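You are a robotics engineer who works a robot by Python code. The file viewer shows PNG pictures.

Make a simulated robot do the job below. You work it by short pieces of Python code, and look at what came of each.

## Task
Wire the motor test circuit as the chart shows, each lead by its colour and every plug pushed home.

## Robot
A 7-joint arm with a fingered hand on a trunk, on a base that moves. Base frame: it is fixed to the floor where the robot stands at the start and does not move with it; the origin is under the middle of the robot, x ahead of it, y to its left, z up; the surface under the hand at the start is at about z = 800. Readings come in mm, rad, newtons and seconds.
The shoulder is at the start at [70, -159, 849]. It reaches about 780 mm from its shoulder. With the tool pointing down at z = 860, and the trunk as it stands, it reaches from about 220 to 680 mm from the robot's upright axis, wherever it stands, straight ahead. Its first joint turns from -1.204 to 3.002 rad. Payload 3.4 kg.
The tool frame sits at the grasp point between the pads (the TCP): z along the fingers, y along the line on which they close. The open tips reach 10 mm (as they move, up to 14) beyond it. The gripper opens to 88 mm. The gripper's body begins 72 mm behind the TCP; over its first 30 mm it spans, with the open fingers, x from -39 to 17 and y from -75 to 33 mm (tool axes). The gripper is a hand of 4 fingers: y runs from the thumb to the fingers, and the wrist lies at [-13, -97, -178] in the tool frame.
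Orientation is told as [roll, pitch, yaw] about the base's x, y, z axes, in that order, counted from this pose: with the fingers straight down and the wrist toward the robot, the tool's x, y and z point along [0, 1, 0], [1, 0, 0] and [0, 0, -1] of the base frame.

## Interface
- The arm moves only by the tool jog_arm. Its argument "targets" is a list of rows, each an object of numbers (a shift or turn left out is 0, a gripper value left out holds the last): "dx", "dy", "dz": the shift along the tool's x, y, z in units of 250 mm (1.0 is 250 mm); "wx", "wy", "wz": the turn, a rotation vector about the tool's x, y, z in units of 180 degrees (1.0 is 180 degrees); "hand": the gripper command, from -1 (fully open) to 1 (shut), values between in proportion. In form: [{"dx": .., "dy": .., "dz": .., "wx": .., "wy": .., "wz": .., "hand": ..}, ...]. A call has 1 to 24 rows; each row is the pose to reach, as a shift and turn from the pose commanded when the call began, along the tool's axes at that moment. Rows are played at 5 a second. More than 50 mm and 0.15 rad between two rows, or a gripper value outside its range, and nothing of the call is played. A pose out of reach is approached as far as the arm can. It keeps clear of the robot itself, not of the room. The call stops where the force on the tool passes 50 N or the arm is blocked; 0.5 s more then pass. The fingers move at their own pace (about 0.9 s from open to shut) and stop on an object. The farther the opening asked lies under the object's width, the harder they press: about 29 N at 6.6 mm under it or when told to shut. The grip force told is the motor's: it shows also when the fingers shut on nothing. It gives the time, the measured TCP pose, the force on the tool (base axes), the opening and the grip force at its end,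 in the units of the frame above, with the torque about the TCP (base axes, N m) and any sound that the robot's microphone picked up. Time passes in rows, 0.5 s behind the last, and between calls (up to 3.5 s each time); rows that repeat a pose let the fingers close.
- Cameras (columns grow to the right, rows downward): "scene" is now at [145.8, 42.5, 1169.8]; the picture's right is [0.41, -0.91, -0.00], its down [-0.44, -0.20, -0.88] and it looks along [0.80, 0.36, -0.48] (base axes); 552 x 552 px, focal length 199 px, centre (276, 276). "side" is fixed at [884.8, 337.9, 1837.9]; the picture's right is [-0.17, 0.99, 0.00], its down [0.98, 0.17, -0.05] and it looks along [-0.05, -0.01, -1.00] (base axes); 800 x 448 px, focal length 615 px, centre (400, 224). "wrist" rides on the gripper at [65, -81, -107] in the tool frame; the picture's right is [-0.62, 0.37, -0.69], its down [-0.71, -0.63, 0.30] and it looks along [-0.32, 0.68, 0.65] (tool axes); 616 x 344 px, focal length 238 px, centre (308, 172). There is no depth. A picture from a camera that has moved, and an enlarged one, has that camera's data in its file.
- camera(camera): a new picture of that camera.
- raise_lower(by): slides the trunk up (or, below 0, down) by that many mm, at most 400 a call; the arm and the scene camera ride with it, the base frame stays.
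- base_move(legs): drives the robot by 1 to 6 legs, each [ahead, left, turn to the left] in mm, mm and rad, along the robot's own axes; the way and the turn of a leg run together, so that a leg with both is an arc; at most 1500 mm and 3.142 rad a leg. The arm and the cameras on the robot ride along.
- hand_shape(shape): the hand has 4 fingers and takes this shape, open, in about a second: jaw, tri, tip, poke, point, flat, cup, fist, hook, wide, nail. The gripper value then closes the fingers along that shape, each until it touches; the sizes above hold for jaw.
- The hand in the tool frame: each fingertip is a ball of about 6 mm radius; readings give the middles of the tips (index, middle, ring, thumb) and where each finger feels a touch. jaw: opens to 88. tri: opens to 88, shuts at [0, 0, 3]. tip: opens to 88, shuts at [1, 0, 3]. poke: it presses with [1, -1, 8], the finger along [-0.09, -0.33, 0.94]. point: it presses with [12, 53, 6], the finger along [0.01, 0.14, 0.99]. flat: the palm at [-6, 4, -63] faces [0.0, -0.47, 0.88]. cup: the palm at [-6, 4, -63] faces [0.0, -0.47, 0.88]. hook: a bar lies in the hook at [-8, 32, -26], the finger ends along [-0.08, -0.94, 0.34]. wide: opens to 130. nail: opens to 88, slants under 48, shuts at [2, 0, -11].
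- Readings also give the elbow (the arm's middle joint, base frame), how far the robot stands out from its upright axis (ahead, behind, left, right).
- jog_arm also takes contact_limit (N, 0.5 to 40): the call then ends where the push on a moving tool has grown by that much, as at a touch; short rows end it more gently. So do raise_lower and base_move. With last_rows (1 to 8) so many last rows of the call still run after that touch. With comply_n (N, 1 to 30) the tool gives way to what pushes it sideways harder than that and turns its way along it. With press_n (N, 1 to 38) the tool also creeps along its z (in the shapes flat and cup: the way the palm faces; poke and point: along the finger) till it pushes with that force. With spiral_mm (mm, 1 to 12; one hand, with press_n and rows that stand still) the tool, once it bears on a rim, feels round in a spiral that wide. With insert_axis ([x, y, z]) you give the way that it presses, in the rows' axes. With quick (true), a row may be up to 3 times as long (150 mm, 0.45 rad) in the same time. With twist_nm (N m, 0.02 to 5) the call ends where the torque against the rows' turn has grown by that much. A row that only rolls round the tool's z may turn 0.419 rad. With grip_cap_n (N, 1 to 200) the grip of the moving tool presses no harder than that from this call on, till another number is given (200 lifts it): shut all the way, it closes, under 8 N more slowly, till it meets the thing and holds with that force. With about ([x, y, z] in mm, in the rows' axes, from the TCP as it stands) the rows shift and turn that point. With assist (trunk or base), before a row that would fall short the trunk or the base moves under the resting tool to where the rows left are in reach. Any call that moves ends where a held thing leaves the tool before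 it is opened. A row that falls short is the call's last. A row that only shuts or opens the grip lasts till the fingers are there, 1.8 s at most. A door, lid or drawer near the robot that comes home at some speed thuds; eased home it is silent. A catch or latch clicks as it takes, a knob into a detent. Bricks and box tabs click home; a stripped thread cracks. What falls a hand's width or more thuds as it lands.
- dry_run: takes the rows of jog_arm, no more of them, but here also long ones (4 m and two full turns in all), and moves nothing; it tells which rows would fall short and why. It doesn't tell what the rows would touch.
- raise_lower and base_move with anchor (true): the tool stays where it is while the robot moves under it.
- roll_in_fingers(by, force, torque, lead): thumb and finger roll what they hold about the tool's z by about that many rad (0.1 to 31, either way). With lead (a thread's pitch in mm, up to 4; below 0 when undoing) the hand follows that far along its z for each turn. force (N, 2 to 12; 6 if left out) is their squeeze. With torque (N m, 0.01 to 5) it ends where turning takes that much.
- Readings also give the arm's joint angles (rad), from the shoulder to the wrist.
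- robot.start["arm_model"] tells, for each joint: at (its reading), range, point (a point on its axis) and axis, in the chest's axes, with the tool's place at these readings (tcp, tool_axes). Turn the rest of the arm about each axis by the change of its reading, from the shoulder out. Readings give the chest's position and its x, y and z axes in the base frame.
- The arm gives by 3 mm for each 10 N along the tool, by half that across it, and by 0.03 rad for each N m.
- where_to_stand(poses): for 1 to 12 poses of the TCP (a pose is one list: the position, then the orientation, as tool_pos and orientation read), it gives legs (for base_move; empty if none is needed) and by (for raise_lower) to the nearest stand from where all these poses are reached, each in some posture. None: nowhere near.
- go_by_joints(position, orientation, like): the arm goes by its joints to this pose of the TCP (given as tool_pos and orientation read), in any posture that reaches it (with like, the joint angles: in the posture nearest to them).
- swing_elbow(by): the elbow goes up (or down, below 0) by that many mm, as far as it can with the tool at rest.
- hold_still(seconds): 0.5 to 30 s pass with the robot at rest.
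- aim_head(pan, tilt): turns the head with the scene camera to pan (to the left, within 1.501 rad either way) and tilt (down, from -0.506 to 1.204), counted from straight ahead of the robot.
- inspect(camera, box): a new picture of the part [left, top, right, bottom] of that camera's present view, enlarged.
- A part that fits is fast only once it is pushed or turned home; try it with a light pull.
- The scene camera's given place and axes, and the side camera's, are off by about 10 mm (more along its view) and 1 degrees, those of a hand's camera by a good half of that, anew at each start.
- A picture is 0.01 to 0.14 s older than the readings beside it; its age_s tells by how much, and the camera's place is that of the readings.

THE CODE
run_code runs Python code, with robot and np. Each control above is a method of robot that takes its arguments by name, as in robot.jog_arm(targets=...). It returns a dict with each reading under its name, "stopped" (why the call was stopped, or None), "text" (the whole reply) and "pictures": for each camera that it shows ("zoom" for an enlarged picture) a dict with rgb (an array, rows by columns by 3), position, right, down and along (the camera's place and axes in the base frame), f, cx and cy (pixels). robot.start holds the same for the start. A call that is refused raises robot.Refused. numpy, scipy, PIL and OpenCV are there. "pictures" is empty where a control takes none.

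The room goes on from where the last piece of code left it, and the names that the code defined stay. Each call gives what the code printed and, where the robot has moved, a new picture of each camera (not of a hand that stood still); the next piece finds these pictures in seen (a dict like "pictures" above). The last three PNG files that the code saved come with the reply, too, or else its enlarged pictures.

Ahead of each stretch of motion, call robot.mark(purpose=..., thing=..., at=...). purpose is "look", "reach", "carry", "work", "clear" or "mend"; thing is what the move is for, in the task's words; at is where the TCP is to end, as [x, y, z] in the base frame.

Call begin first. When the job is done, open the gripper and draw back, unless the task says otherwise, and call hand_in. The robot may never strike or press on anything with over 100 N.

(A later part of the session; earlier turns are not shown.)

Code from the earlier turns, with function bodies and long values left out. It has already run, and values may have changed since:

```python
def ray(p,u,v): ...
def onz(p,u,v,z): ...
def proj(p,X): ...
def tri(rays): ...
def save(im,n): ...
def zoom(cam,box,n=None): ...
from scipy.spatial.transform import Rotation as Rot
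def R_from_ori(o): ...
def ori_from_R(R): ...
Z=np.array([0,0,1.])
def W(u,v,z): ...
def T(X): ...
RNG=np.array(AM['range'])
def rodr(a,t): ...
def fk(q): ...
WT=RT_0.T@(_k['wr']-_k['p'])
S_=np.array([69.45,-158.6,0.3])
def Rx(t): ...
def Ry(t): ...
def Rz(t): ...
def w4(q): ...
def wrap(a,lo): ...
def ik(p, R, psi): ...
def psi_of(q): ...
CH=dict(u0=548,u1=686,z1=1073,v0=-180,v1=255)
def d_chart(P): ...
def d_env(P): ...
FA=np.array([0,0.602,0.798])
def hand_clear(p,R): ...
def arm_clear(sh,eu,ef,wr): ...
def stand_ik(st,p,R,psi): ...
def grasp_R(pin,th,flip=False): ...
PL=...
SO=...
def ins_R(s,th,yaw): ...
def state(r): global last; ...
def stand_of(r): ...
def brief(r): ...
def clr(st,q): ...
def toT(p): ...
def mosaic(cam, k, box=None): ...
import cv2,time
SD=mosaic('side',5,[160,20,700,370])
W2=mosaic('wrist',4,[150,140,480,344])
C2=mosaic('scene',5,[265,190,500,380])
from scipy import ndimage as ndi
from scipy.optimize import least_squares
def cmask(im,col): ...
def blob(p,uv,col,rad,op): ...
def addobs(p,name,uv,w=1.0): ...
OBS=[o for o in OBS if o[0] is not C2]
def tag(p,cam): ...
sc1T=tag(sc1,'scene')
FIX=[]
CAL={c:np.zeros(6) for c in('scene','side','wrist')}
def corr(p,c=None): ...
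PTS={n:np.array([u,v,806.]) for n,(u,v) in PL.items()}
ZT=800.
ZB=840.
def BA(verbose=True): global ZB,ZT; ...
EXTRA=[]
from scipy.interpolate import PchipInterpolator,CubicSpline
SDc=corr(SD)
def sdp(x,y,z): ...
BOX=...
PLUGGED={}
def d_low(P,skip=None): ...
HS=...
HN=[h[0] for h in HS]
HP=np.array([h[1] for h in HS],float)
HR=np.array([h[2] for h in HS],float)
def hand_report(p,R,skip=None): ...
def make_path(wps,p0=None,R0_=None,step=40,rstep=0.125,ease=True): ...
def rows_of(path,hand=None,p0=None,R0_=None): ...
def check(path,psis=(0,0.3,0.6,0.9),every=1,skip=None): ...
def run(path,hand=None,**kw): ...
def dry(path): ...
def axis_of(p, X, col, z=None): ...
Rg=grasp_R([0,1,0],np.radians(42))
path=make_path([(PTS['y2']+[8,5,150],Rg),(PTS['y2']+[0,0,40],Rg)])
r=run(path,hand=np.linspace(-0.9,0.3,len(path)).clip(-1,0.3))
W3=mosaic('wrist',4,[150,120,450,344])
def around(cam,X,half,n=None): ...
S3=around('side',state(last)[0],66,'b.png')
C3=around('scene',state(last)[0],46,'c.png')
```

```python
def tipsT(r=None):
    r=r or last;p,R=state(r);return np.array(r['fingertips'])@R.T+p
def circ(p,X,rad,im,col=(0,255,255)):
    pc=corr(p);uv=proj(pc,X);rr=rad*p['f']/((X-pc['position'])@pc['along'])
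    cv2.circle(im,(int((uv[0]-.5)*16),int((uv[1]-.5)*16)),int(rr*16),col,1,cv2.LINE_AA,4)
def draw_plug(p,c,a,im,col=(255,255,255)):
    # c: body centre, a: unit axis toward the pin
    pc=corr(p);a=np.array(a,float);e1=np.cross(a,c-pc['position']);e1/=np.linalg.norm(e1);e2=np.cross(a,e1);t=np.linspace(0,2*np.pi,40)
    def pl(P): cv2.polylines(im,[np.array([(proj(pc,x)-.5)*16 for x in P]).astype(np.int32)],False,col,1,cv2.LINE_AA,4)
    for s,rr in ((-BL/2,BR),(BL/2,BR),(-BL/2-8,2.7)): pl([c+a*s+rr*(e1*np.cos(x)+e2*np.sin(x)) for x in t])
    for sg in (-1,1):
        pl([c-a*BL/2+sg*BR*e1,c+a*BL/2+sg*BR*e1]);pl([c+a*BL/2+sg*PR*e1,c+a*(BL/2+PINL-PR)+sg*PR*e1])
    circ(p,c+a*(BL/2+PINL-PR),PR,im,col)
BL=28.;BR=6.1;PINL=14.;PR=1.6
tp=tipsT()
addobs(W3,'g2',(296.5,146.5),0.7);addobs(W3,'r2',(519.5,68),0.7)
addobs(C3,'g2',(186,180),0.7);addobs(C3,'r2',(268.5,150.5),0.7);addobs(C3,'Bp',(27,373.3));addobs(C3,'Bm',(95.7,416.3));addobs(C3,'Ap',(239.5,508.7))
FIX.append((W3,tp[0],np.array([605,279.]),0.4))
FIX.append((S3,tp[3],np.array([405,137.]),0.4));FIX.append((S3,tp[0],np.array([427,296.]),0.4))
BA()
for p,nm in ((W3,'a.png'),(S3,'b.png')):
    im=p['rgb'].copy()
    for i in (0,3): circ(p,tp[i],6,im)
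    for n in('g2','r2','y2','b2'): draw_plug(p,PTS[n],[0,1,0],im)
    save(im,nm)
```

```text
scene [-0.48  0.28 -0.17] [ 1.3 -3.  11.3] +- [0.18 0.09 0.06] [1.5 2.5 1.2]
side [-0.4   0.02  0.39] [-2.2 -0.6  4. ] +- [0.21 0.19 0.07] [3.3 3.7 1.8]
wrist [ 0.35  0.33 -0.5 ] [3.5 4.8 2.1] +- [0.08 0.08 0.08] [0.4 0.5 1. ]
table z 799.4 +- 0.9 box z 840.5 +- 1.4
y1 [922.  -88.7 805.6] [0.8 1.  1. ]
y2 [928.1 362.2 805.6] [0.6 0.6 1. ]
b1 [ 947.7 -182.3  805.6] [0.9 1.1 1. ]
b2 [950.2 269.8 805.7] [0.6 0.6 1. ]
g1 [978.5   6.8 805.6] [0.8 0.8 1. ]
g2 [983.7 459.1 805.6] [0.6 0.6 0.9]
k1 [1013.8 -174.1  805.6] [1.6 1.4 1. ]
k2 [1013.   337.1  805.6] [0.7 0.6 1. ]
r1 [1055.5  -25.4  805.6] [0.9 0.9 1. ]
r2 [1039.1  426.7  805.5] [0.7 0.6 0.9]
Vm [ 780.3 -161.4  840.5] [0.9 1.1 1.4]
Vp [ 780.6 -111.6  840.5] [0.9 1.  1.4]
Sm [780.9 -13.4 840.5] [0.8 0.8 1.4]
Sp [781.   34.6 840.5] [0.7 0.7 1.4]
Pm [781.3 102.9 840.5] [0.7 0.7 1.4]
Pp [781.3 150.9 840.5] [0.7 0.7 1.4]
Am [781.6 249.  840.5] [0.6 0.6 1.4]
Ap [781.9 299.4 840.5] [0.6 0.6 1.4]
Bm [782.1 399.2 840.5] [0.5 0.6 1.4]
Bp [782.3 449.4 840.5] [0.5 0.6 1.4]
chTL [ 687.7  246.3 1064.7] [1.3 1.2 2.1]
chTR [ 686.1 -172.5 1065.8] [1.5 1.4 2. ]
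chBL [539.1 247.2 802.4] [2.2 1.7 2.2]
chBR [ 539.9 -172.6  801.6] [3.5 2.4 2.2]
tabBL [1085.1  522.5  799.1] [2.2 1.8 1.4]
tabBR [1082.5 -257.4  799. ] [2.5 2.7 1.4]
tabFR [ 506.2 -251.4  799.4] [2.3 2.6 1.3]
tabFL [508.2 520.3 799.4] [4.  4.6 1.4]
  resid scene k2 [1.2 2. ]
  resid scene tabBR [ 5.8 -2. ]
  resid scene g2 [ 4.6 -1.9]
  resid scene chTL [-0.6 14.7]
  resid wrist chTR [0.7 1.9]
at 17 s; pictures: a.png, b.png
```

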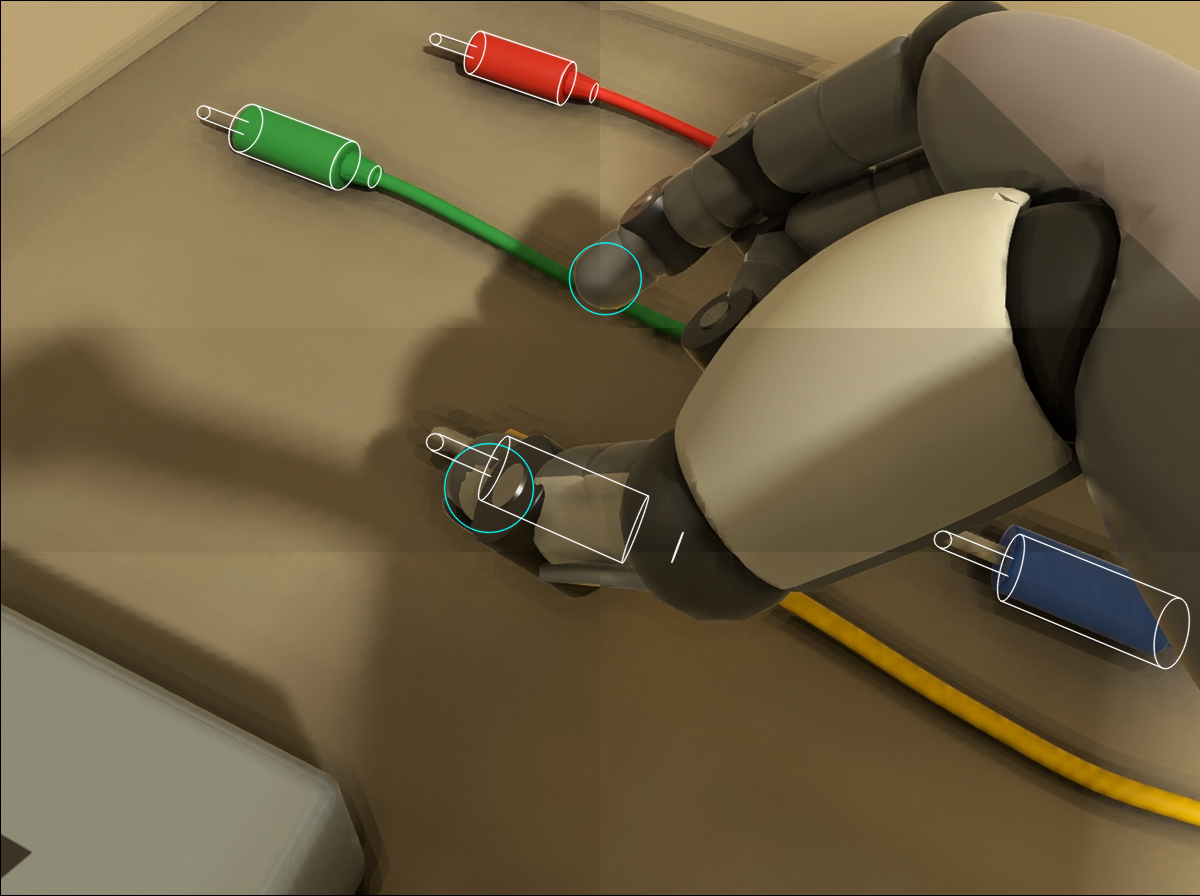

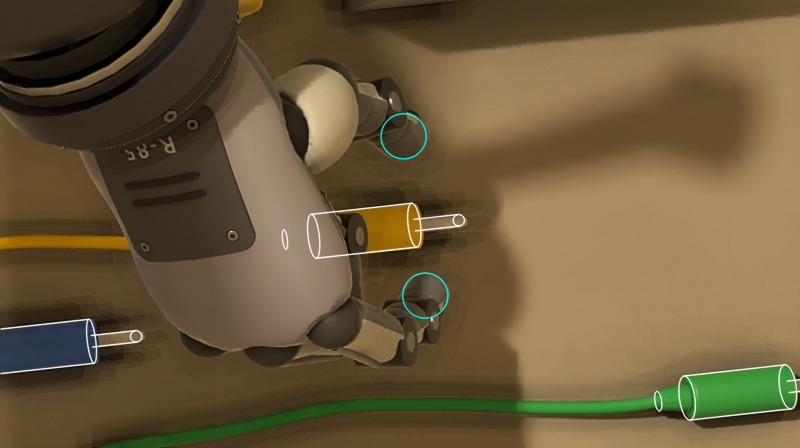

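```python
MID=np.array([0.2,-0.5,2.7])
Rg=grasp_R([0.01,1,0],np.radians(42))
c=PTS['y2'].copy(); pg=c-Rg@MID
path=make_path([(pg+[0,0,12],Rg),(pg+[0,0,4],Rg)],step=16)
r=run(path,hand=0.35)
p,R=state(last); err=(pg+[0,0,4])-p; print(err, np.degrees(Rot.from_matrix(R.T@Rg).as_rotvec()))
path=[(pg+[0,0,z],Rg) for z in (2.5,1.2,0.2,-0.8,-1.8,-2.5)]
r=run(path,hand=0.35,contact_limit=2.0); print(r['text']); print(tipsT())
```

```text
t 19.8 stopped None | p [929.1 360.2 811.4] F [-0.4  0.4  0.1] open 28.2 grip 0.0 | q [ 1.54  0.7   0.58  1.71 -0.25  0.77  0.21] psi 0.80 armclr 98 chest z 1215
    joints allow a turn about the tool's z of : [6.109, -5.585]
[-0.49730544  0.02683042  0.11458208] [-0.05553721  0.34589442  0.14797183]
t 21.3 stopped stopped in row 5: the force on the tool changed by as much as was asked; the commanded pose now lies on the row's line, as far along as the tool got | p [928.7 360.2 811.2] F [ 0.3 -0.1  1.3] open 28.3 grip 0.1 | q [ 1.53  0.7   0.59  1.7  -0.26  0.78  0.23] psi 0.80 armclr 96 chest z 1215
    touch : [None, None, None, [-3.6, -22.2, 9.4]]
    joints allow a turn about the tool's z of : [6.109, -5.585]
    stopped in row 5 : the force on the tool changed by as much as was asked; the commanded pose now lies on the row's line, as far along as the tool got
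t: 21.3
tool_pos: [798.1, 596.0, 811.2]
orientation: [0.74, -0.002, 0.253]
wrist_force: [0.3, 0.0, 1.3]
moment: [-0.02, 0.04, -0.02]
opening: 28.3
grip_force: 0.1
shape: tip
fingertips: [[-0.4, 19.4, 3.6], [-7.0, -2.8, -39.0], [-21.2, -6.3, -46.0], [0.1, -20.9, 2.1]]
touch: [-, -, -, [-3.6, -22.2, 9.4]]
joint angles: [1.527, 0.702, 0.592, 1.7, -0.262, 0.784, 0.23]
elbow: [784.1, 294.0, 1181.9]
joints allow a turn about the tool's z of: [6.109, -5.585]
trunk travel left (down, up): [-837.0, 3.0]
robot x, y, heading: [344.3, 272.3, 0.895]
stands out: [565.0, 241.0, 237.0, 406.0]
chest position: [344.4, 273.2, 1214.6]
chest axes: [[0.6288, 0.7776, -0.0006], [-0.7776, 0.6288, 0.0013], [0.0014, -0.0003, 1.0]]
head pan, tilt: [-0.002, 1.101]
stopped in row 5: the force on the tool changed by as much as was asked; the commanded pose now lies on the row's line, as far along as the tool got
[[948.1149065  361.97665233 808.31060385]
 [925.24556668 328.79389091 835.27461025]
 [921.47476023 313.65453877 830.86201063]
 [907.80710679 362.07725432 809.67484781]]
at 21 s; pictures: scene, wrist, side
```

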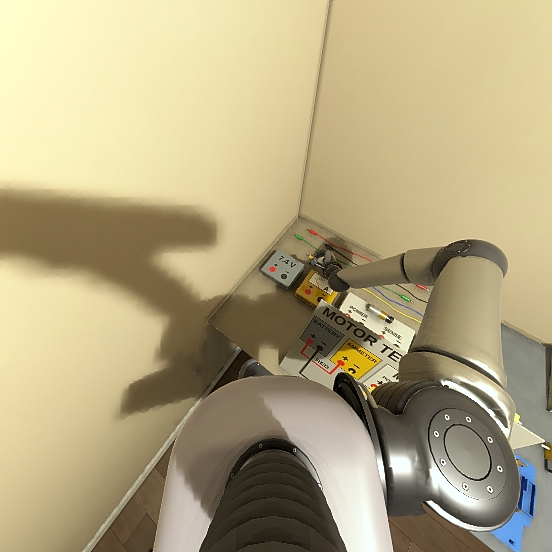

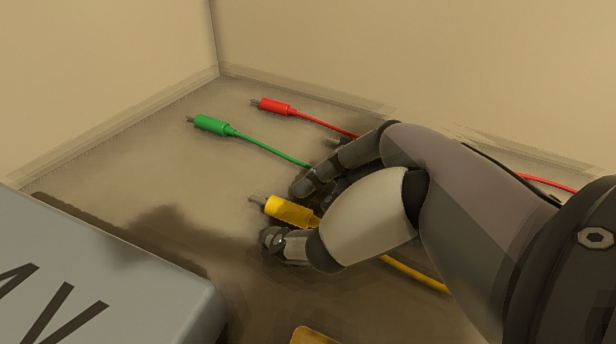

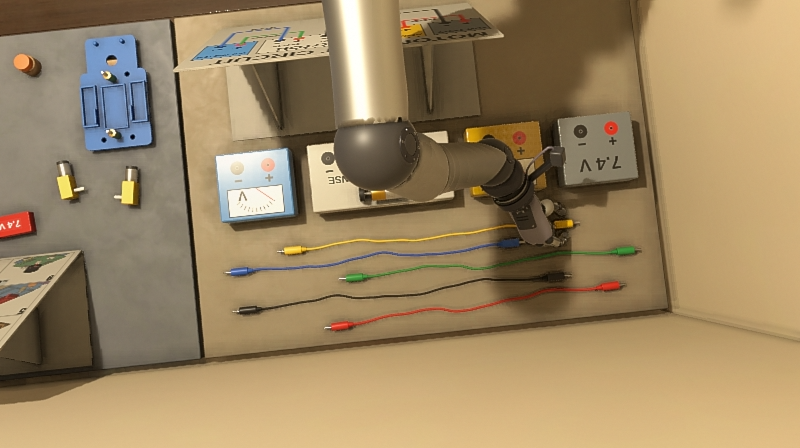

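```python
W4=mosaic('wrist',6,[170,80,380,290]); im=W4['rgb'].copy();tp4=tipsT()
for i in (0,3): circ(W4,tp4[i],6,im)
for n in('g2','r2','y2'): draw_plug(W4,PTS[n],[0,1,0],im)
save(im,'a.png')
robot.mark(purpose='reach',thing='yellow lead, left plug',at=list(W(*PTS['y2'])))
r=robot.jog_arm(targets=[{'hand':1.0}]);brief(r);print(r['fingertips'])
W5=mosaic('wrist',6,[220,150,350,270]); im=W5['rgb'].copy();tp=tipsT()
for i in (0,3): circ(W5,tp[i],6,im)
draw_plug(W5,PTS['y2'],[0,1,0],im);save(im,'b.png');print(tp)
```

```text
t 23.1 stopped None | p [928.5 360.2 811.6] F [-0.1  0.2  1. ] open 3.9 grip 13.0 | q [ 1.53  0.7   0.59  1.7  -0.26  0.78  0.23] psi 0.80 armclr 96 chest z 1215
    mean force : [0.0, -0.14, 1.04]
    touch : [[2.7, 4.8, 4.2], None, None, [-0.1, -6.8, 3.5]]
    joints allow a turn about the tool's z of : [6.109, -5.585]
[[2.7, 7.2, 3.9], [-7.5, -2.4, -45.6], [-21.2, -6.4, -50.5], [-1.2, -10.8, 2.3]]
[[935.73727198 364.65929567 810.5786076 ]
 [925.30644397 323.86598574 840.13454934]
 [921.09595998 310.52757523 834.4725153 ]
 [917.67702864 361.01751129 809.0505314 ]]
at 23 s; pictures: scene, wrist, side, a.png, b.png
```

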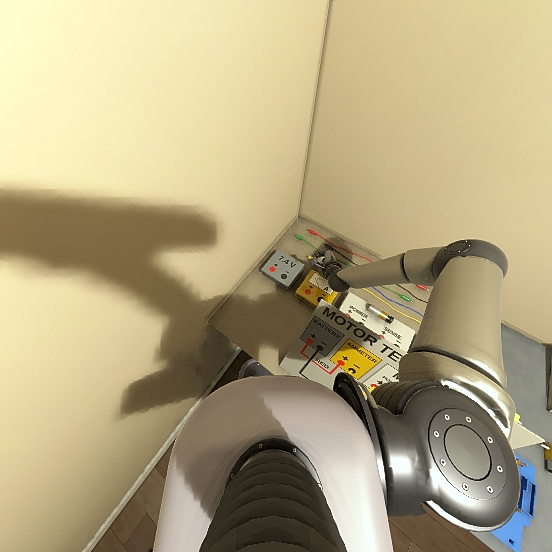

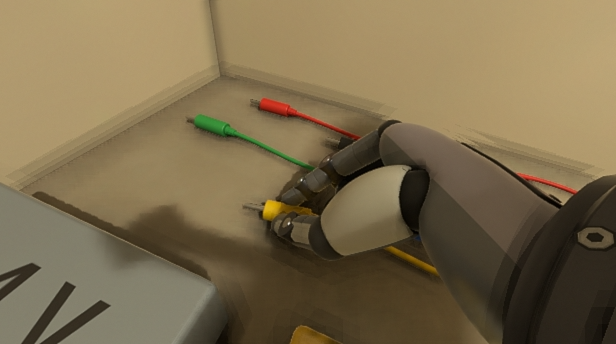

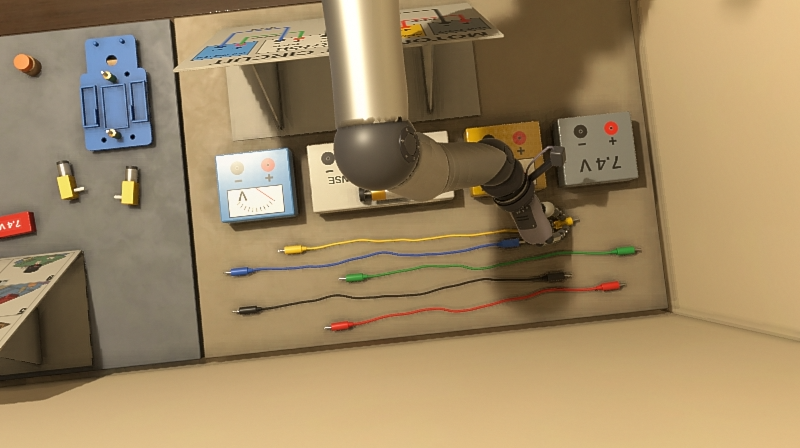

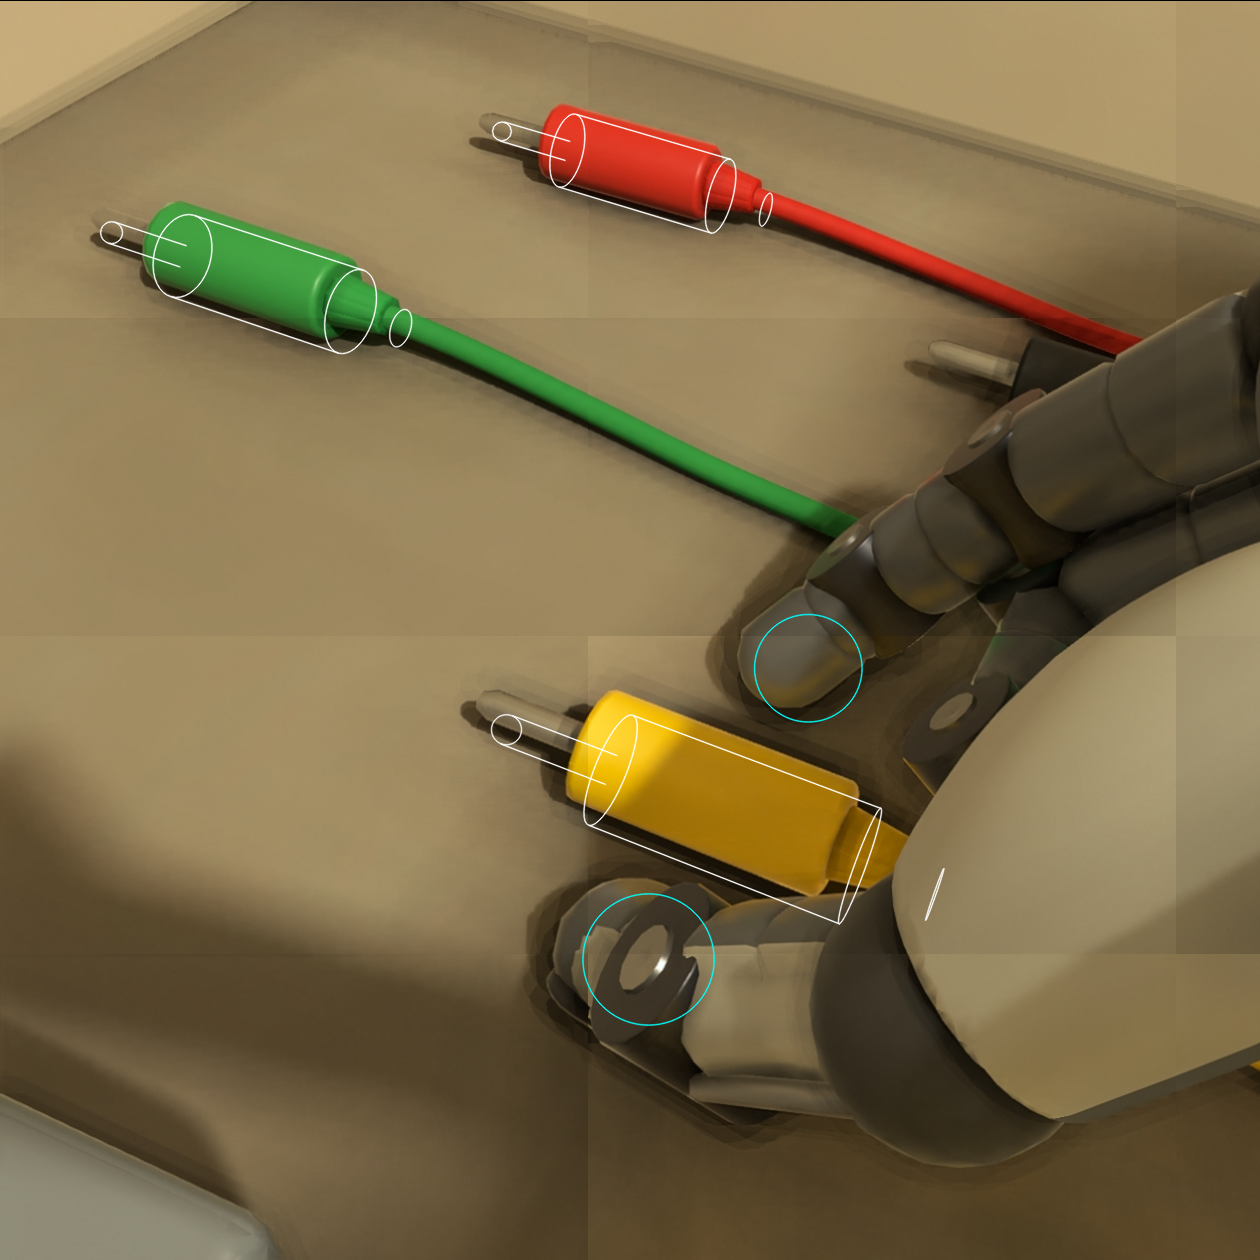

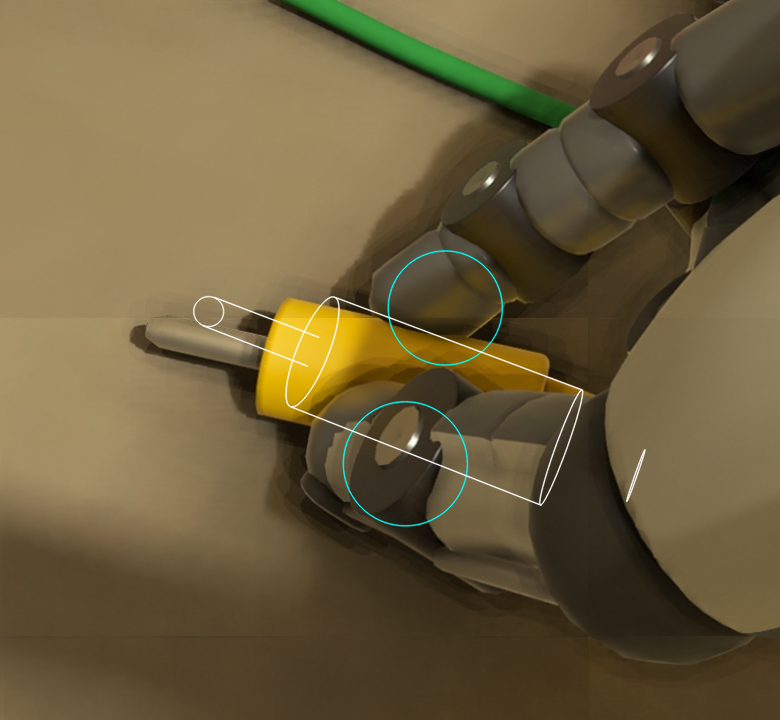

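```python
for nm,p in (('W2',W2),('W3',W3),('W4',W4),('W5',W5)):
    pt,Rt=p['tool'];print(nm,(Rt.T@(p['position']-pt)).round(2),(Rt.T@p['along']).round(4),(Rt.T@p['right']).round(4))
for b in ([220,150,322,207],[220,150,323,208],[200,150,354,236]):
    z=zoom('wrist',b);print(b,z['f'],z['cx'],z['cy'],z['rgb'].shape,z['position'],z['along'])
b=robot.camera(camera='wrist')['pictures']['wrist'];print(b['position'],b['along'],b['f'],b['cx'],b['cy'])
big=cv2.resize(b['rgb'][150:270,220:350],None,fx=6,fy=6,interpolation=cv2.INTER_CUBIC)
save(np.hstack([big,W5['rgb']]),'a.png')
S5=around('side',state(last)[0],40,'b.png')
```

```text
W2 [  65.17  -81.85 -108.62] [-0.3267  0.6828  0.6534] [-0.6195  0.3674 -0.6936]
W3 [  63.54  -79.88 -107.17] [-0.3229  0.6836  0.6546] [-0.62    0.3698 -0.6919]
W4 [  65.41  -81.51 -105.7 ] [-0.3235  0.6837  0.6541] [-0.6199  0.3691 -0.6924]
W5 [  65.88  -81.36 -105.55] [-0.3258  0.683   0.6538] [-0.6194  0.3682 -0.6934]
[220, 150, 322, 207] 1439.0 531.3 132.8 (344, 616, 3) [724.4 553.3 933.6] [ 0.6131  0.3675 -0.6993]
[220, 150, 323, 208] 1414.2 524.5 130.5 (344, 616, 3) [724.4 553.3 933.6] [ 0.6131  0.3675 -0.6993]
[200, 150, 354, 236] 953.7 432.0 88.0 (344, 616, 3) [724.4 553.3 933.6] [ 0.6131  0.3675 -0.6993]
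[724.4 553.3 933.6] [ 0.6131  0.3675 -0.6993] 238.4 308.0 172.0
at 23 s; pictures: a.png, b.png
```

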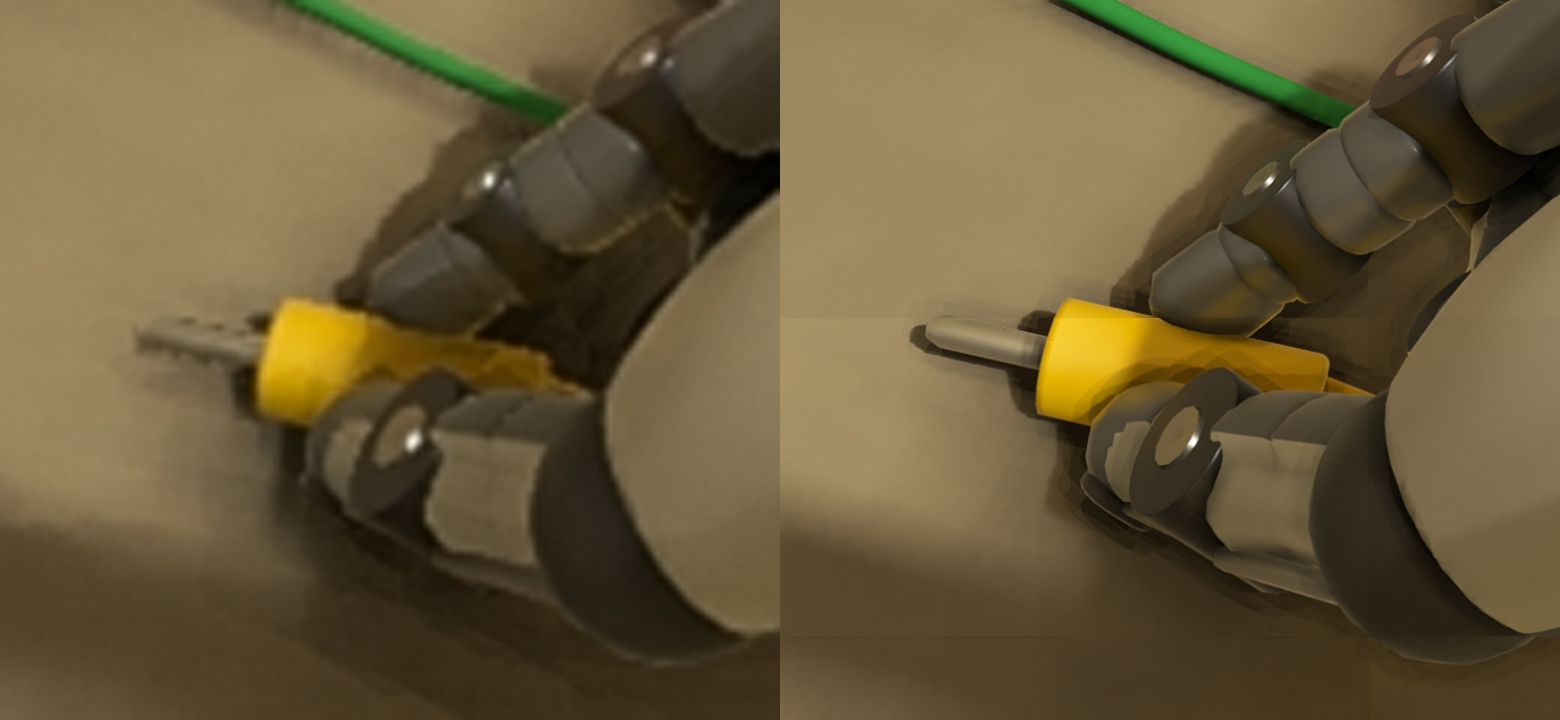

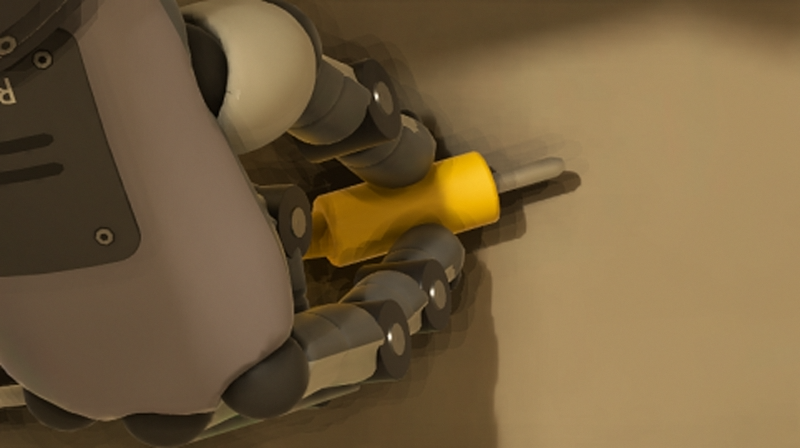

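```python
def jac(k): return np.vstack([np.cross(k['ax'],k['p']-k['pt']).T/1000,k['ax'].T])
QM=RNG.mean(1);QH=(RNG[:,1]-RNG[:,0])/2
def simq(q,path,st,gain=0.0,wts=None,p0R0=None):
    q=np.array(q,float);Rb=Rz(st[2]);c=np.array([st[0],st[1],st[3]]);out=[]
    Wi=np.eye(7) if wts is None else np.diag(1/np.array(wts))
    for p,R in path:
        pc=Rb.T@(p-c);Rc=Rb.T@R
        for it in range(12):
            k=fk(q);e=np.r_[(pc-k['p'])/1000,Rot.from_matrix(Rc@k['R'].T).as_rotvec()];J=jac(k)
            Jp=Wi@J.T@np.linalg.inv(J@Wi@J.T+1e-5*np.eye(6));dq=Jp@e*0.4
            dq+=gain/12*(np.eye(7)-Jp@J)@(-(q-QM)/QH**2)
            q=np.clip(q+np.clip(dq,-0.2,0.2),RNG[:,0],RNG[:,1])
        out.append(q.copy())
    return out
st=stand_of(last);qa=np.array([2.7,0.3,0.14,1.93,0.91,0.19,-0.28]);ka=fk(qa);Rb=Rz(st[2]);c=np.array([st[0],st[1],st[3]])
Rg=grasp_R([0,1,0],np.radians(42))
pa=make_path([(np.array([935.7,370,956]),Rg),(np.array([927.7,365,846]),Rg)],Rb@ka['p']+c,Rb@ka['R'])
pb=make_path([(np.array([928.7,360.2,811.2]),Rg)],pa[-1][0],Rg,step=8)
for g in (0,0.05,0.2,0.5):
    qs=simq(qa,pa+pb,st,g);print(g,qs[len(pa)-1].round(2),round(psi_of(qs[len(pa)-1]),2),qs[-1].round(2),round(psi_of(qs[-1]),2))
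# fixed wrist mount
views=[W2,W3,W4,W5]
CAMP=np.array([65,-81,-107.]);CAMR=Rot.from_matrix([p['tool'][1].T@np.c_[p['right'],p['down'],p['along']] for p in views]).mean().as_matrix()
def fuse(p):
    # tool pose from both readings
    A=np.c_[p['right'],p['down'],p['along']];R2=A@CAMR.T
    if 'tool' in p:
        pt,Rt=p['tool'];R=Rot.from_matrix([Rt,R2]).mean().as_matrix();pos=(pt+p['position']-R@CAMP)/2
    else: R=R2;pos=p['position']-R@CAMP
    p['tp'],p['tR']=pos,R;p.setdefault('dv',np.zeros(6));return p
def wpose(p,dv=None):
    dv=p['dv'] if dv is None else dv
    return p['tp']+dv[3:],Rot.from_rotvec(dv[:3]).as_matrix()@p['tR']
def corr(p,c=None,dv=None,intool=False):
    c=CAL[p['cam']] if c is None else c
    if p['cam']=='wrist':
        if 'tp' not in p: fuse(p)
        pt,Rt=(np.zeros(3),np.eye(3)) if intool else wpose(p,dv);A=Rt@CAMR;pos=pt+Rt@CAMP
    else: A=np.c_[p['right'],p['down'],p['along']];pos=p['position']
    B=A@Rot.from_rotvec(c[:3]).as_matrix()
    q=dict(p);q.update(position=pos+A@c[3:],right=B[:,0],down=B[:,1],along=B[:,2]);return q
TFIX=[(W2,np.array([0.5,49,1.9]),np.array([672,94.]),0.15),(W3,np.array([0.1,20.7,3.3]),np.array([605,279.]),0.25),(W4,np.array([-0.4,19.4,3.6]),np.array([790,659.]),0.15)]
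FIX=[(p,X,uv,w*0.6) for p,X,uv,w in FIX if p['cam']!='wrist']
TOUCH=[]
def BA(verbose=True,show=None):
    global ZT,ZB
    names=list(PTS);cams=list(CAL);wv=list({id(o[0]):o[0] for o in OBS if o[0]['cam']=='wrist'}.values())
    for p in wv:
        if 'tp' not in p: fuse(p)
    o1=20+3*len(names)
    def unpack(x):
        return {c:x[6*i:6*i+6] for i,c in enumerate(cams)},x[18],x[19],{n:x[20+3*i:23+3*i] for i,n in enumerate(names)},{id(p):x[o1+6*i:o1+6*i+6] for i,p in enumerate(wv)}
    def res(x,per=False):
        cal,zt,zb,P,DV=unpack(x);out=[];cache={}
        def cp(p):
            if id(p) not in cache: cache[id(p)]=corr(p,cal[p['cam']],DV.get(id(p)))
            return cache[id(p)]
        for p,n,uv,w in OBS: out.append((proj(cp(p),P[n])-uv)*w)
        for p,X,uv,w in FIX: out.append((proj(cp(p),X)-uv)*w)
        for p,X,uv,w in TFIX: out.append((proj(corr(p,cal['wrist'],intool=True),X)-uv)*w)
        if per: return out
        for c in cams:
            s=0.55 if c=='wrist' else 1
            out.append(cal[c][:3]/(0.012*s));out.append(cal[c][3:]/(np.array([7,7,12])*s))
        for d in DV.values(): out.append(d/np.array([.0015]*3+[0.6]*3))
        for n in names:
            if n in SO or n[0]=='_': out.append([(P[n][2]-zb)*3])
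            elif n[:3]=='tab': out.append([(P[n][2]-zt)])
            elif n[:3]=='chB': out.append([(P[n][2]-zt-2)*0.5])
            elif n[0] in 'rgbyk' and n[1] in '12': out.append([(P[n][2]-zt-6.1)*3])
            out.append((P[n]-PTS[n])*1e-3)
        out.append([(zt-801)/1.0])
        for f in EXTRA: out.append(f(cal,zt,zb,P))
        return np.concatenate(out)
    x0=np.r_[np.concatenate([CAL[c] for c in cams]),ZT,ZB,np.concatenate([PTS[n] for n in names]),np.concatenate([p['dv'] for p in wv])]
    s=least_squares(res,x0,loss='soft_l1',f_scale=1.5,x_scale='jac',max_nfev=30)
    cal,ZT,ZB,P,DV=unpack(s.x);sd=np.sqrt(np.diag(np.linalg.pinv(s.jac.T@s.jac)));cs,zs,bs,Ps,_=unpack(sd)
    for c in cams: CAL[c]=cal[c].copy()
    for n in names: PTS[n]=P[n].copy()
    for p in wv: p['dv']=DV[id(p)].copy()
    if verbose:
        for c in cams: print(c,np.degrees(CAL[c][:3]).round(2),CAL[c][3:].round(1),'+-',np.degrees(cs[c][:3]).round(2),cs[c][3:].round(1))
        print('table z %.1f +- %.1f box z %.1f +- %.1f'%(ZT,zs,ZB,bs))
        for n in (show or names): print(n,PTS[n].round(1),Ps[n].round(1))
        for p in wv[-4:]: print('view',p['tp'].round(0),np.degrees(p['dv'][:3]).round(2),p['dv'][3:].round(1))
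        for o,e in zip(OBS+FIX+TFIX,res(s.x,True)):
            if np.linalg.norm(e)>1.5: print('  resid',o[0]['cam'],o[1],(e/o[3]).round(1))
OBS=[o for o in OBS if not (o[0] is sc1T and o[1]=='chTL') and not (o[0] is C2 and o[1]=='tabBR')]
for n,uv in dict(r2=(631,163),g2=(250,269),y2=(712,792)).items(): addobs(W4,n,uv,0.5)
BA(show=['y1','y2','b1','b2','g2','r2','Am','Pp','Bp','Vm'])
```

```text
0 [ 1.64  0.74  0.58  1.8  -0.18  0.76  0.14] 0.83 [ 1.52  0.71  0.61  1.69 -0.27  0.76  0.21] 0.81
0.05 [ 1.64  0.75  0.59  1.8  -0.18  0.76  0.12] 0.85 [ 1.5   0.73  0.64  1.69 -0.27  0.75  0.18] 0.85
0.2 [ 1.61  0.78  0.64  1.8  -0.17  0.75  0.08] 0.89 [ 1.46  0.78  0.72  1.69 -0.26  0.74  0.1 ] 0.92
0.5 [ 1.57  0.82  0.7   1.8  -0.16  0.74  0.01] 0.95 [ 1.4   0.82  0.81  1.69 -0.25  0.72  0.02] 0.99
scene [-0.48  0.23 -0.17] [ 1.9 -3.9 10.7] +- [0.18 0.09 0.06] [1.6 2.6 1.3]
side [-0.43  0.08  0.41] [-2.6 -1.3  3.7] +- [0.24 0.21 0.09] [3.7 4.2 2.1]
wrist [ 0.4   0.28 -0.35] [4.7 5.3 0.5] +- [0.12 0.12 0.13] [0.6 0.7 1.1]
table z 800.8 +- 0.8 box z 841.9 +- 1.4
y1 [921.9 -88.  806.9] [1.  1.1 0.9]
y2 [928.3 362.6 806.9] [0.7 0.6 0.9]
b1 [ 947.5 -181.5  806.8] [1.1 1.4 0.9]
b2 [950.1 270.2 806.9] [0.8 0.7 0.9]
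g2 [983.7 459.5 806.9] [0.7 0.7 0.8]
r2 [1039.2  426.9  806.7] [0.8 0.7 0.9]
Am [781.8 249.4 841.9] [0.7 0.7 1.4]
Pp [781.4 151.4 841.9] [0.8 0.8 1.4]
Bp [782.5 449.6 841.8] [0.7 0.7 1.4]
Vm [ 780.4 -160.5  841.9] [1.1 1.3 1.4]
view [ 546.  -61. 1392.] [0.   0.04 0.  ] [-0.1  0.  -0.1]
view [ 546.  -61. 1392.] [-0.02  0.02 -0.01] [-0.1 -0.2  0. ]
view [927. 363. 846.] [ 0.02 -0.02 -0.  ] [0.2 0.4 0.8]
view [928. 361. 811.] [-0.02 -0.    0.  ] [-0.3 -0.6 -0.8]
  resid scene k2 [1.3 1.9]
  resid scene g2 [ 4.3 -0.9]
  resid wrist chTR [0.6 1.6]
at 23 s; pictures: none, as the robot has not moved
```

```python
BR=6.0;PR=1.75
_c=np.linspace(0,2*np.pi,48,endpoint=False)
def projN(p,X):
    X=X-p['position'];z=X@p['along'];return np.c_[p['cx']+p['f']*(X@p['right'])/z,p['cy']+p['f']*(X@p['down'])/z]
def hulls(pc,c,a):
    e1=np.cross(a,c-pc['position']);e1/=np.linalg.norm(e1);e2=np.cross(a,e1);ring=np.outer(np.cos(_c),e1)+np.outer(np.sin(_c),e2)
    from scipy.spatial import ConvexHull
    def H(prof):
        P=projN(pc,np.vstack([c+a*s+rr*ring for s,rr in prof]));return P[ConvexHull(P).vertices]
    h=BL/2;t=h+PINL
    return dict(b=H([(-h,BR-.7),(-h+.7,BR),(h-.7,BR),(h,BR-.7)]),p=H([(h,PR),(t-1.9,PR),(t-0.3,0.9),(t,0.4)]),s=H([(-h,3.8),(-h-8,2.7)]))
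def sdist(P,x):
    A=P;B=np.roll(P,-1,0);d=B-A;t=np.clip(((x-A)*d).sum(1)/(d*d).sum(1),0,1);D=np.linalg.norm(x-A-t[:,None]*d,axis=1).min()
    cr=d[:,0]*(x[1]-A[:,1])-d[:,1]*(x[0]-A[:,0]);return -D if (np.all(cr>=0) or np.all(cr<=0)) else D
def cam_in_tool(p):
    if p['cam']=='wrist': return corr(p,intool=True)
    q=corr(p);pt,Rt=p['tool'];q['position']=Rt.T@(q['position']-pt)
    for k in('right','down','along'): q[k]=Rt.T@q[k]
    return q
def fit_plug(vs,c0,a0,mid,sa=6.,sm=1.0):
    # vs: list of (picture, {'b':[px..],'p':[..],'s':[..]}); all in the tool frame
    a0=np.array(a0,float)/np.linalg.norm(a0);e1=np.cross(a0,[0,1,0.]);e1/=np.linalg.norm(e1);e2=np.cross(a0,e1)
    cs=[cam_in_tool(v[0]) for v in vs]
    def un(x): a=a0+e1*x[3]+e2*x[4];return c0+x[:3],a/np.linalg.norm(a)
    def res(x):
        c,a=un(x);o=[]
        for i,((p,pk),pc) in enumerate(zip(vs,cs)):
            off=x[5+3*i:8+3*i];H=hulls(pc,c+off,a);o+=list(off/(0.05 if p['cam']=='wrist' else 1.0))
            for k,L in pk.items(): o+=[sdist(H[k],np.array(u,float))/1.5 for u in L]
        d=mid-c;d=d-a*(d@a);o+=list(d/sm)+list(np.degrees(x[3:5])/sa)
        return np.array(o)
    s=least_squares(res,np.zeros(5+3*len(vs)),x_scale=np.r_[1,1,1,.05,.05,np.ones(3*len(vs))],diff_step=None,loss='soft_l1')
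    c,a=un(s.x);C=np.linalg.pinv(s.jac.T@s.jac)
    print('c',c.round(2),'a',a.round(3),'tip',(c+a*(BL/2+PINL)).round(2),'sd',np.sqrt(np.diag(C))[:3].round(2),np.degrees(np.sqrt(np.diag(C))[3:5]).round(1),'rms %.2f'%np.sqrt((s.fun**2).mean()),'change %.1f deg'%np.degrees(np.arccos(np.clip(a@a0,-1,1))))
    return c,a
def draw_hull(pc,c,a,im,col=(0,255,255)):
    for P in hulls(pc,c,a).values(): cv2.polylines(im,[((P-.5)*16).astype(np.int32)],True,col,1,cv2.LINE_AA,4)
def show_plug(p,c,a,n):
    im=p['rgb'].copy();draw_hull(cam_in_tool(p),c,a,im);save(im,n)
p,R=state(last);a0=R.T@np.array([-0.17,0.985,0]);ft=np.array(last['fingertips']);mid=(ft[0]+ft[3])/2
pk5=dict(b=[(300,298),(360,313),(540,353),(275,419),(305,425),(263,360),(257,398),(275,318),(549,365),(547,385)],p=[(146,330),(170,317),(250,335),(165,348),(245,367)])
pkS=dict(b=[(445,159),(478,152),(335,192),(470,228),(345,264),(494,180),(499,205)],p=[(564,164),(520,168),(525,184)])
cH,aH=fit_plug([(W5,pk5),(S5,pkS)],mid,a0,mid);print(R@aH,p+R@cH,mid)
show_plug(W5,cH,aH,'a.png');show_plug(S5,cH,aH,'b.png')
def insR(a,az):
    # tool orientation with the plug axis a (tool frame) straight down and the wrist toward azimuth az (deg)
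    w=WT-a*(WT@a);w/=np.linalg.norm(w);d=np.array([np.cos(np.radians(az)),np.sin(np.radians(az)),0])
    return np.c_[-Z,d,np.cross(-Z,d)]@np.c_[a,w,np.cross(a,w)].T
def sim(path,q0=None,every=2,skip=None,verbose=True):
    st=stand_of(last);qs=simq(last['joint angles'] if q0 is None else q0,path,st);Rb=Rz(st[2]);c=np.array([st[0],st[1],st[3]]);f=lambda x:Rb@x+c
    rows=[]
    for i,(q,(p,R)) in enumerate(zip(qs,path)):
        k=fk(q);ac=arm_clear(f(S_),f(k['eu']),f(k['ef']),f(k['wr']));h=hand_report(p,R,skip);m=np.minimum(q-RNG[:,0],RNG[:,1]-q).min()
        e=np.linalg.norm(f(k['p'])-p)+200*Rot.from_matrix(R.T@Rb@k['R']).magnitude();dq=np.abs(q-(qs[i-1] if i else q)).max()
        rows.append((ac,h[0],h[2],m,e,dq))
        if verbose and (i%every==0 or i==len(path)-1): print(i,p.round(0),q.round(2),'psi %.2f arm %d'%(psi_of(q),ac),'env %d %s low %d %s'%h,'lim %.2f err %.1f dq %.2f'%(m,e,dq))
    a=np.array(rows);print('n',len(path),'min arm %d env %d low %d lim %.2f | max err %.1f dq %.2f'%(*a[:,:4].min(0),*a[:,4:].max(0)),'end',qs[-1].round(2),'psi %.2f arm %d'%(psi_of(qs[-1]),a[-1,0]),'env %d %s low %d %s'%h)
    return qs
def slerp(Ra,Rb,t): return Ra@Rot.from_rotvec(Rot.from_matrix(Ra.T@Rb).as_rotvec()*t).as_matrix()
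def above(n,a,c,az,h):
    R=insR(a,az);return PTS[n]+Z*h-R@(c+a*(BL/2+PINL)),R
for az in (70,50,30,10,-10,-50):
    pe,Re=above('Am',aH,cH,az,25);print(az,np.degrees(Rot.from_matrix(R.T@Re).magnitude()).round(0),hand_report(*above('Am',aH,cH,az,-14)))
    path=make_path([(p+Z*30,R),(p*0.7+pe*0.3+Z*np.array(110),slerp(R,Re,0.35)),(pe+Z*35+[15,5,0],slerp(R,Re,0.88)),(pe,Re)])
    sim(path,verbose=False)
```

```text
c [-0.24 -1.89  3.46] a [ 0.711 -0.181  0.68 ] tip [19.66 -6.94 22.49] sd [0.24 0.33 0.47] [0.9 0.5] rms 0.88 change 1.3 deg
[-0.16334715  0.986337   -0.02137806] [926.6146286  362.35134437 808.87690557] [ 0.75 -1.8   3.1 ]
70 111.0 (np.float64(87.98823725252396), 'wrist', np.float64(12.94776801127125), 'cam')
n 19 min arm 83 env 87 low 24 lim 0.26 | max err 0.1 dq 0.29 end [ 1.74  0.12  0.48  1.35  2.3   1.75 -0.84] psi 0.55 arm 83 env 87 wrist low 51 cam
50 122.0 (np.float64(104.91331072611436), 'idx2', np.float64(17.54716907924285), 'th3')
n 21 min arm 86 env 90 low 23 lim 0.22 | max err 0.1 dq 0.28 end [ 1.7   0.25  0.51  1.27  2.47  1.78 -0.72] psi 0.60 arm 114 env 115 idx2 low 56 th3
30 134.0 (np.float64(93.2993232701571), 'idx2', np.float64(17.54716907924285), 'th3')
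n 22 min arm 87 env 91 low 24 lim 0.24 | max err 0.1 dq 0.28 end [ 1.68  0.41  0.55  1.26  2.62  1.75 -0.57] psi 0.65 arm 115 env 103 idx2 low 56 th3
10 148.0 (np.float64(82.56244164201571), 'idx2', np.float64(17.54716907924285), 'th3')
n 24 min arm 89 env 92 low 24 lim 0.11 | max err 0.1 dq 0.26 end [ 1.69  0.59  0.58  1.32  2.75  1.65 -0.4 ] psi 0.72 arm 100 env 92 idx2 low 56 th3
-10 162.0 (np.float64(74.52782316365143), 'idx2', np.float64(17.54716907924285), 'th3')
n 26 min arm 90 env 84 low 24 lim 0.02 | max err 0.1 dq 0.24 end [ 1.71  0.8   0.6   1.45  2.85  1.48 -0.24] psi 0.80 arm 101 env 84 idx2 low 56 th3
-50 170.0 (np.float64(65.01238702695372), 'idx1', np.float64(-14.978314456900447), 'cam')
n 27 min arm 97 env 74 low 23 lim 0.10 | max err 0.1 dq 0.16 end [ 2.05  0.85  0.05  1.83 -2.76  1.   -0.46] psi 0.48 arm 134 env 74 idx1 low 23 cam
at 23 s; pictures: a.png, b.png
```

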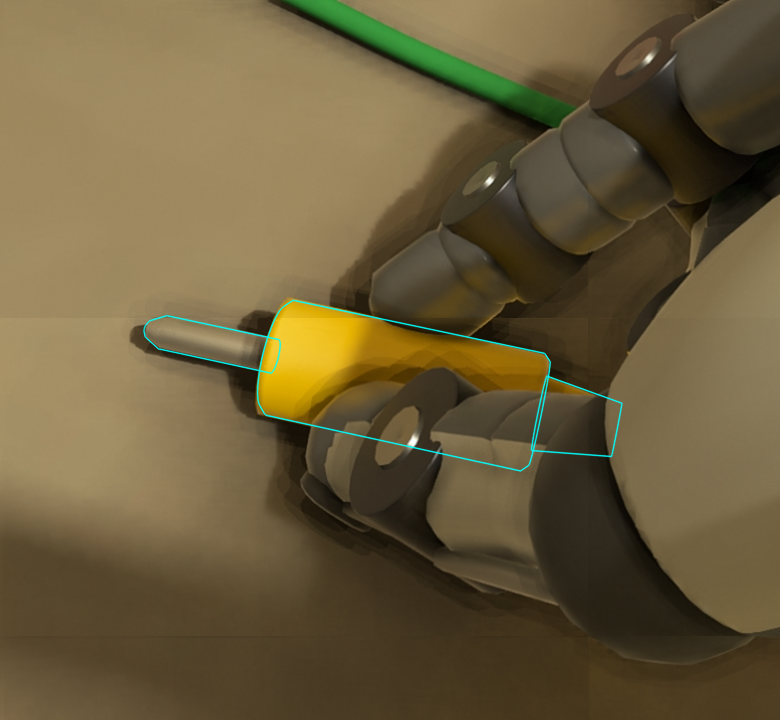

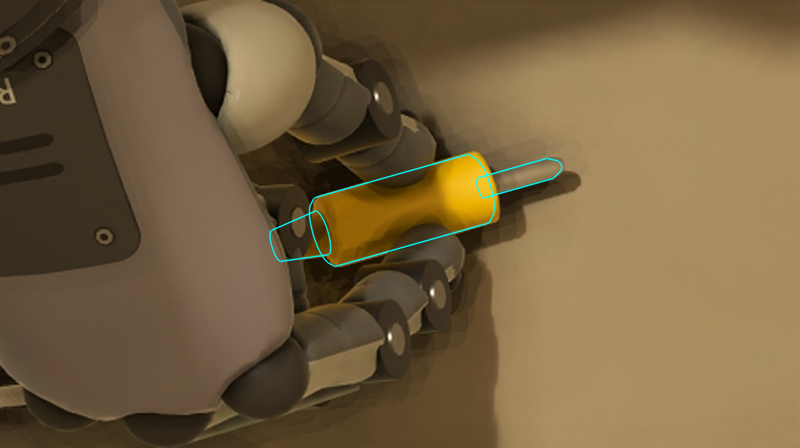

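```python
p,R=state(last);pe,Re=above('Am',aH,cH,50,25)
path=[(p+Z*5,R),(p+Z*14,R)]+make_path([(p+Z*45+[0,-3,0],slerp(R,Re,0.06)),(p*0.7+pe*0.3+Z*85,slerp(R,Re,0.35)),(pe+Z*30+[15,5,0],slerp(R,Re,0.88)),(pe,Re)],p+Z*14,R,rstep=0.135)
qs=sim(path,every=3);print(len(path));t=robot.dry_run(targets=rows_of(path[:24]))['text'];print(t)
if 'every row is in reach' in t:
    robot.mark(purpose='carry',thing='yellow lead, to ammeter minus',at=list(W(*above('Am',aH,cH,50,-14)[0])))
    r=run(path,hand=1.0);print(r['fingertips'])
    W6=mosaic('wrist',6,[150,130,360,300]); im=W6['rgb'].copy();draw_hull(cam_in_tool(W6),cH,aH,im)
    for n in SO: circ(W6,PTS[n],2.5,im)
    save(im,'a.png');S6=around('side',state(last)[0],50,'b.png');C6=around('scene',state(last)[0],46,'c.png')
```

```text
0 [928. 360. 817.] [ 1.54  0.71  0.59  1.71 -0.25  0.78  0.23] psi 0.81 arm 98 env 120 wrist low 18 th2 lim 0.80 err 0.0 dq 0.00
3 [928. 355. 867.] [1.83 0.67 0.48 1.89 0.22 0.77 0.02] psi 0.77 arm 102 env 112 wrist low 47 th3 lim 0.63 err 0.1 dq 0.30
6 [900. 336. 915.] [ 2.13  0.47  0.41  1.99  1.06  0.8  -0.28] psi 0.63 arm 97 env 101 wrist low 90 th3 lim 0.53 err 0.1 dq 0.27
9 [867. 311. 924.] [ 2.15  0.39  0.48  1.9   1.65  1.01 -0.58] psi 0.63 arm 123 env 112 cam low 93 idx2 lim 0.61 err 0.1 dq 0.16
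12 [837. 282. 926.] [ 2.07  0.36  0.53  1.75  1.99  1.29 -0.69] psi 0.66 arm 131 env 118 cam low 91 idx2 lim 0.72 err 0.1 dq 0.10
15 [808. 258. 927.] [ 1.95  0.33  0.54  1.57  2.25  1.55 -0.71] psi 0.65 arm 118 env 122 wrist low 93 idx2 lim 0.45 err 0.1 dq 0.09
18 [787. 249. 903.] [ 1.73  0.27  0.53  1.31  2.44  1.76 -0.71] psi 0.62 arm 114 env 118 wrist low 63 th3 lim 0.24 err 0.1 dq 0.09
19 [785. 248. 897.] [ 1.69  0.26  0.53  1.27  2.46  1.79 -0.71] psi 0.61 arm 114 env 115 idx2 low 56 th3 lim 0.22 err 0.0 dq 0.04
n 20 min arm 94 env 98 low 18 lim 0.22 | max err 0.1 dq 0.30 end [ 1.69  0.26  0.53  1.27  2.46  1.79 -0.71] psi 0.61 arm 114 env 115 idx2 low 56 th3
20
every row is in reach
fingertips at the last pose, as now bent (base frame): [[691.0, 442.0, 893.0], [711.0, 469.0, 931.0], [704.0, 472.0, 944.0], [684.0, 459.0, 893.0]]
t 24.9 stopped stopped in row 7: the held thing left the tool; the commanded pose is now the measured one | p [920.2 348.8 883.7] F [-0.3  0.3 -0.4] open 0.1 grip 24.0 | q [ 1.96  0.6   0.44  1.94  0.5   0.77 -0.07] psi 0.72 armclr 98 chest z 1214
    joints allow a turn about the tool's z of : [5.236, -6.283]
    stopped in row 7 : the held thing left the tool; the commanded pose is now the measured one
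[[1.3, 4.8, 3.9], [-6.7, -3.3, -40.0], [-20.4, -5.9, -46.3], [1.9, -5.0, 2.8]]
at 25 s; pictures: scene, wrist, side, a.png, b.png, c.png
```

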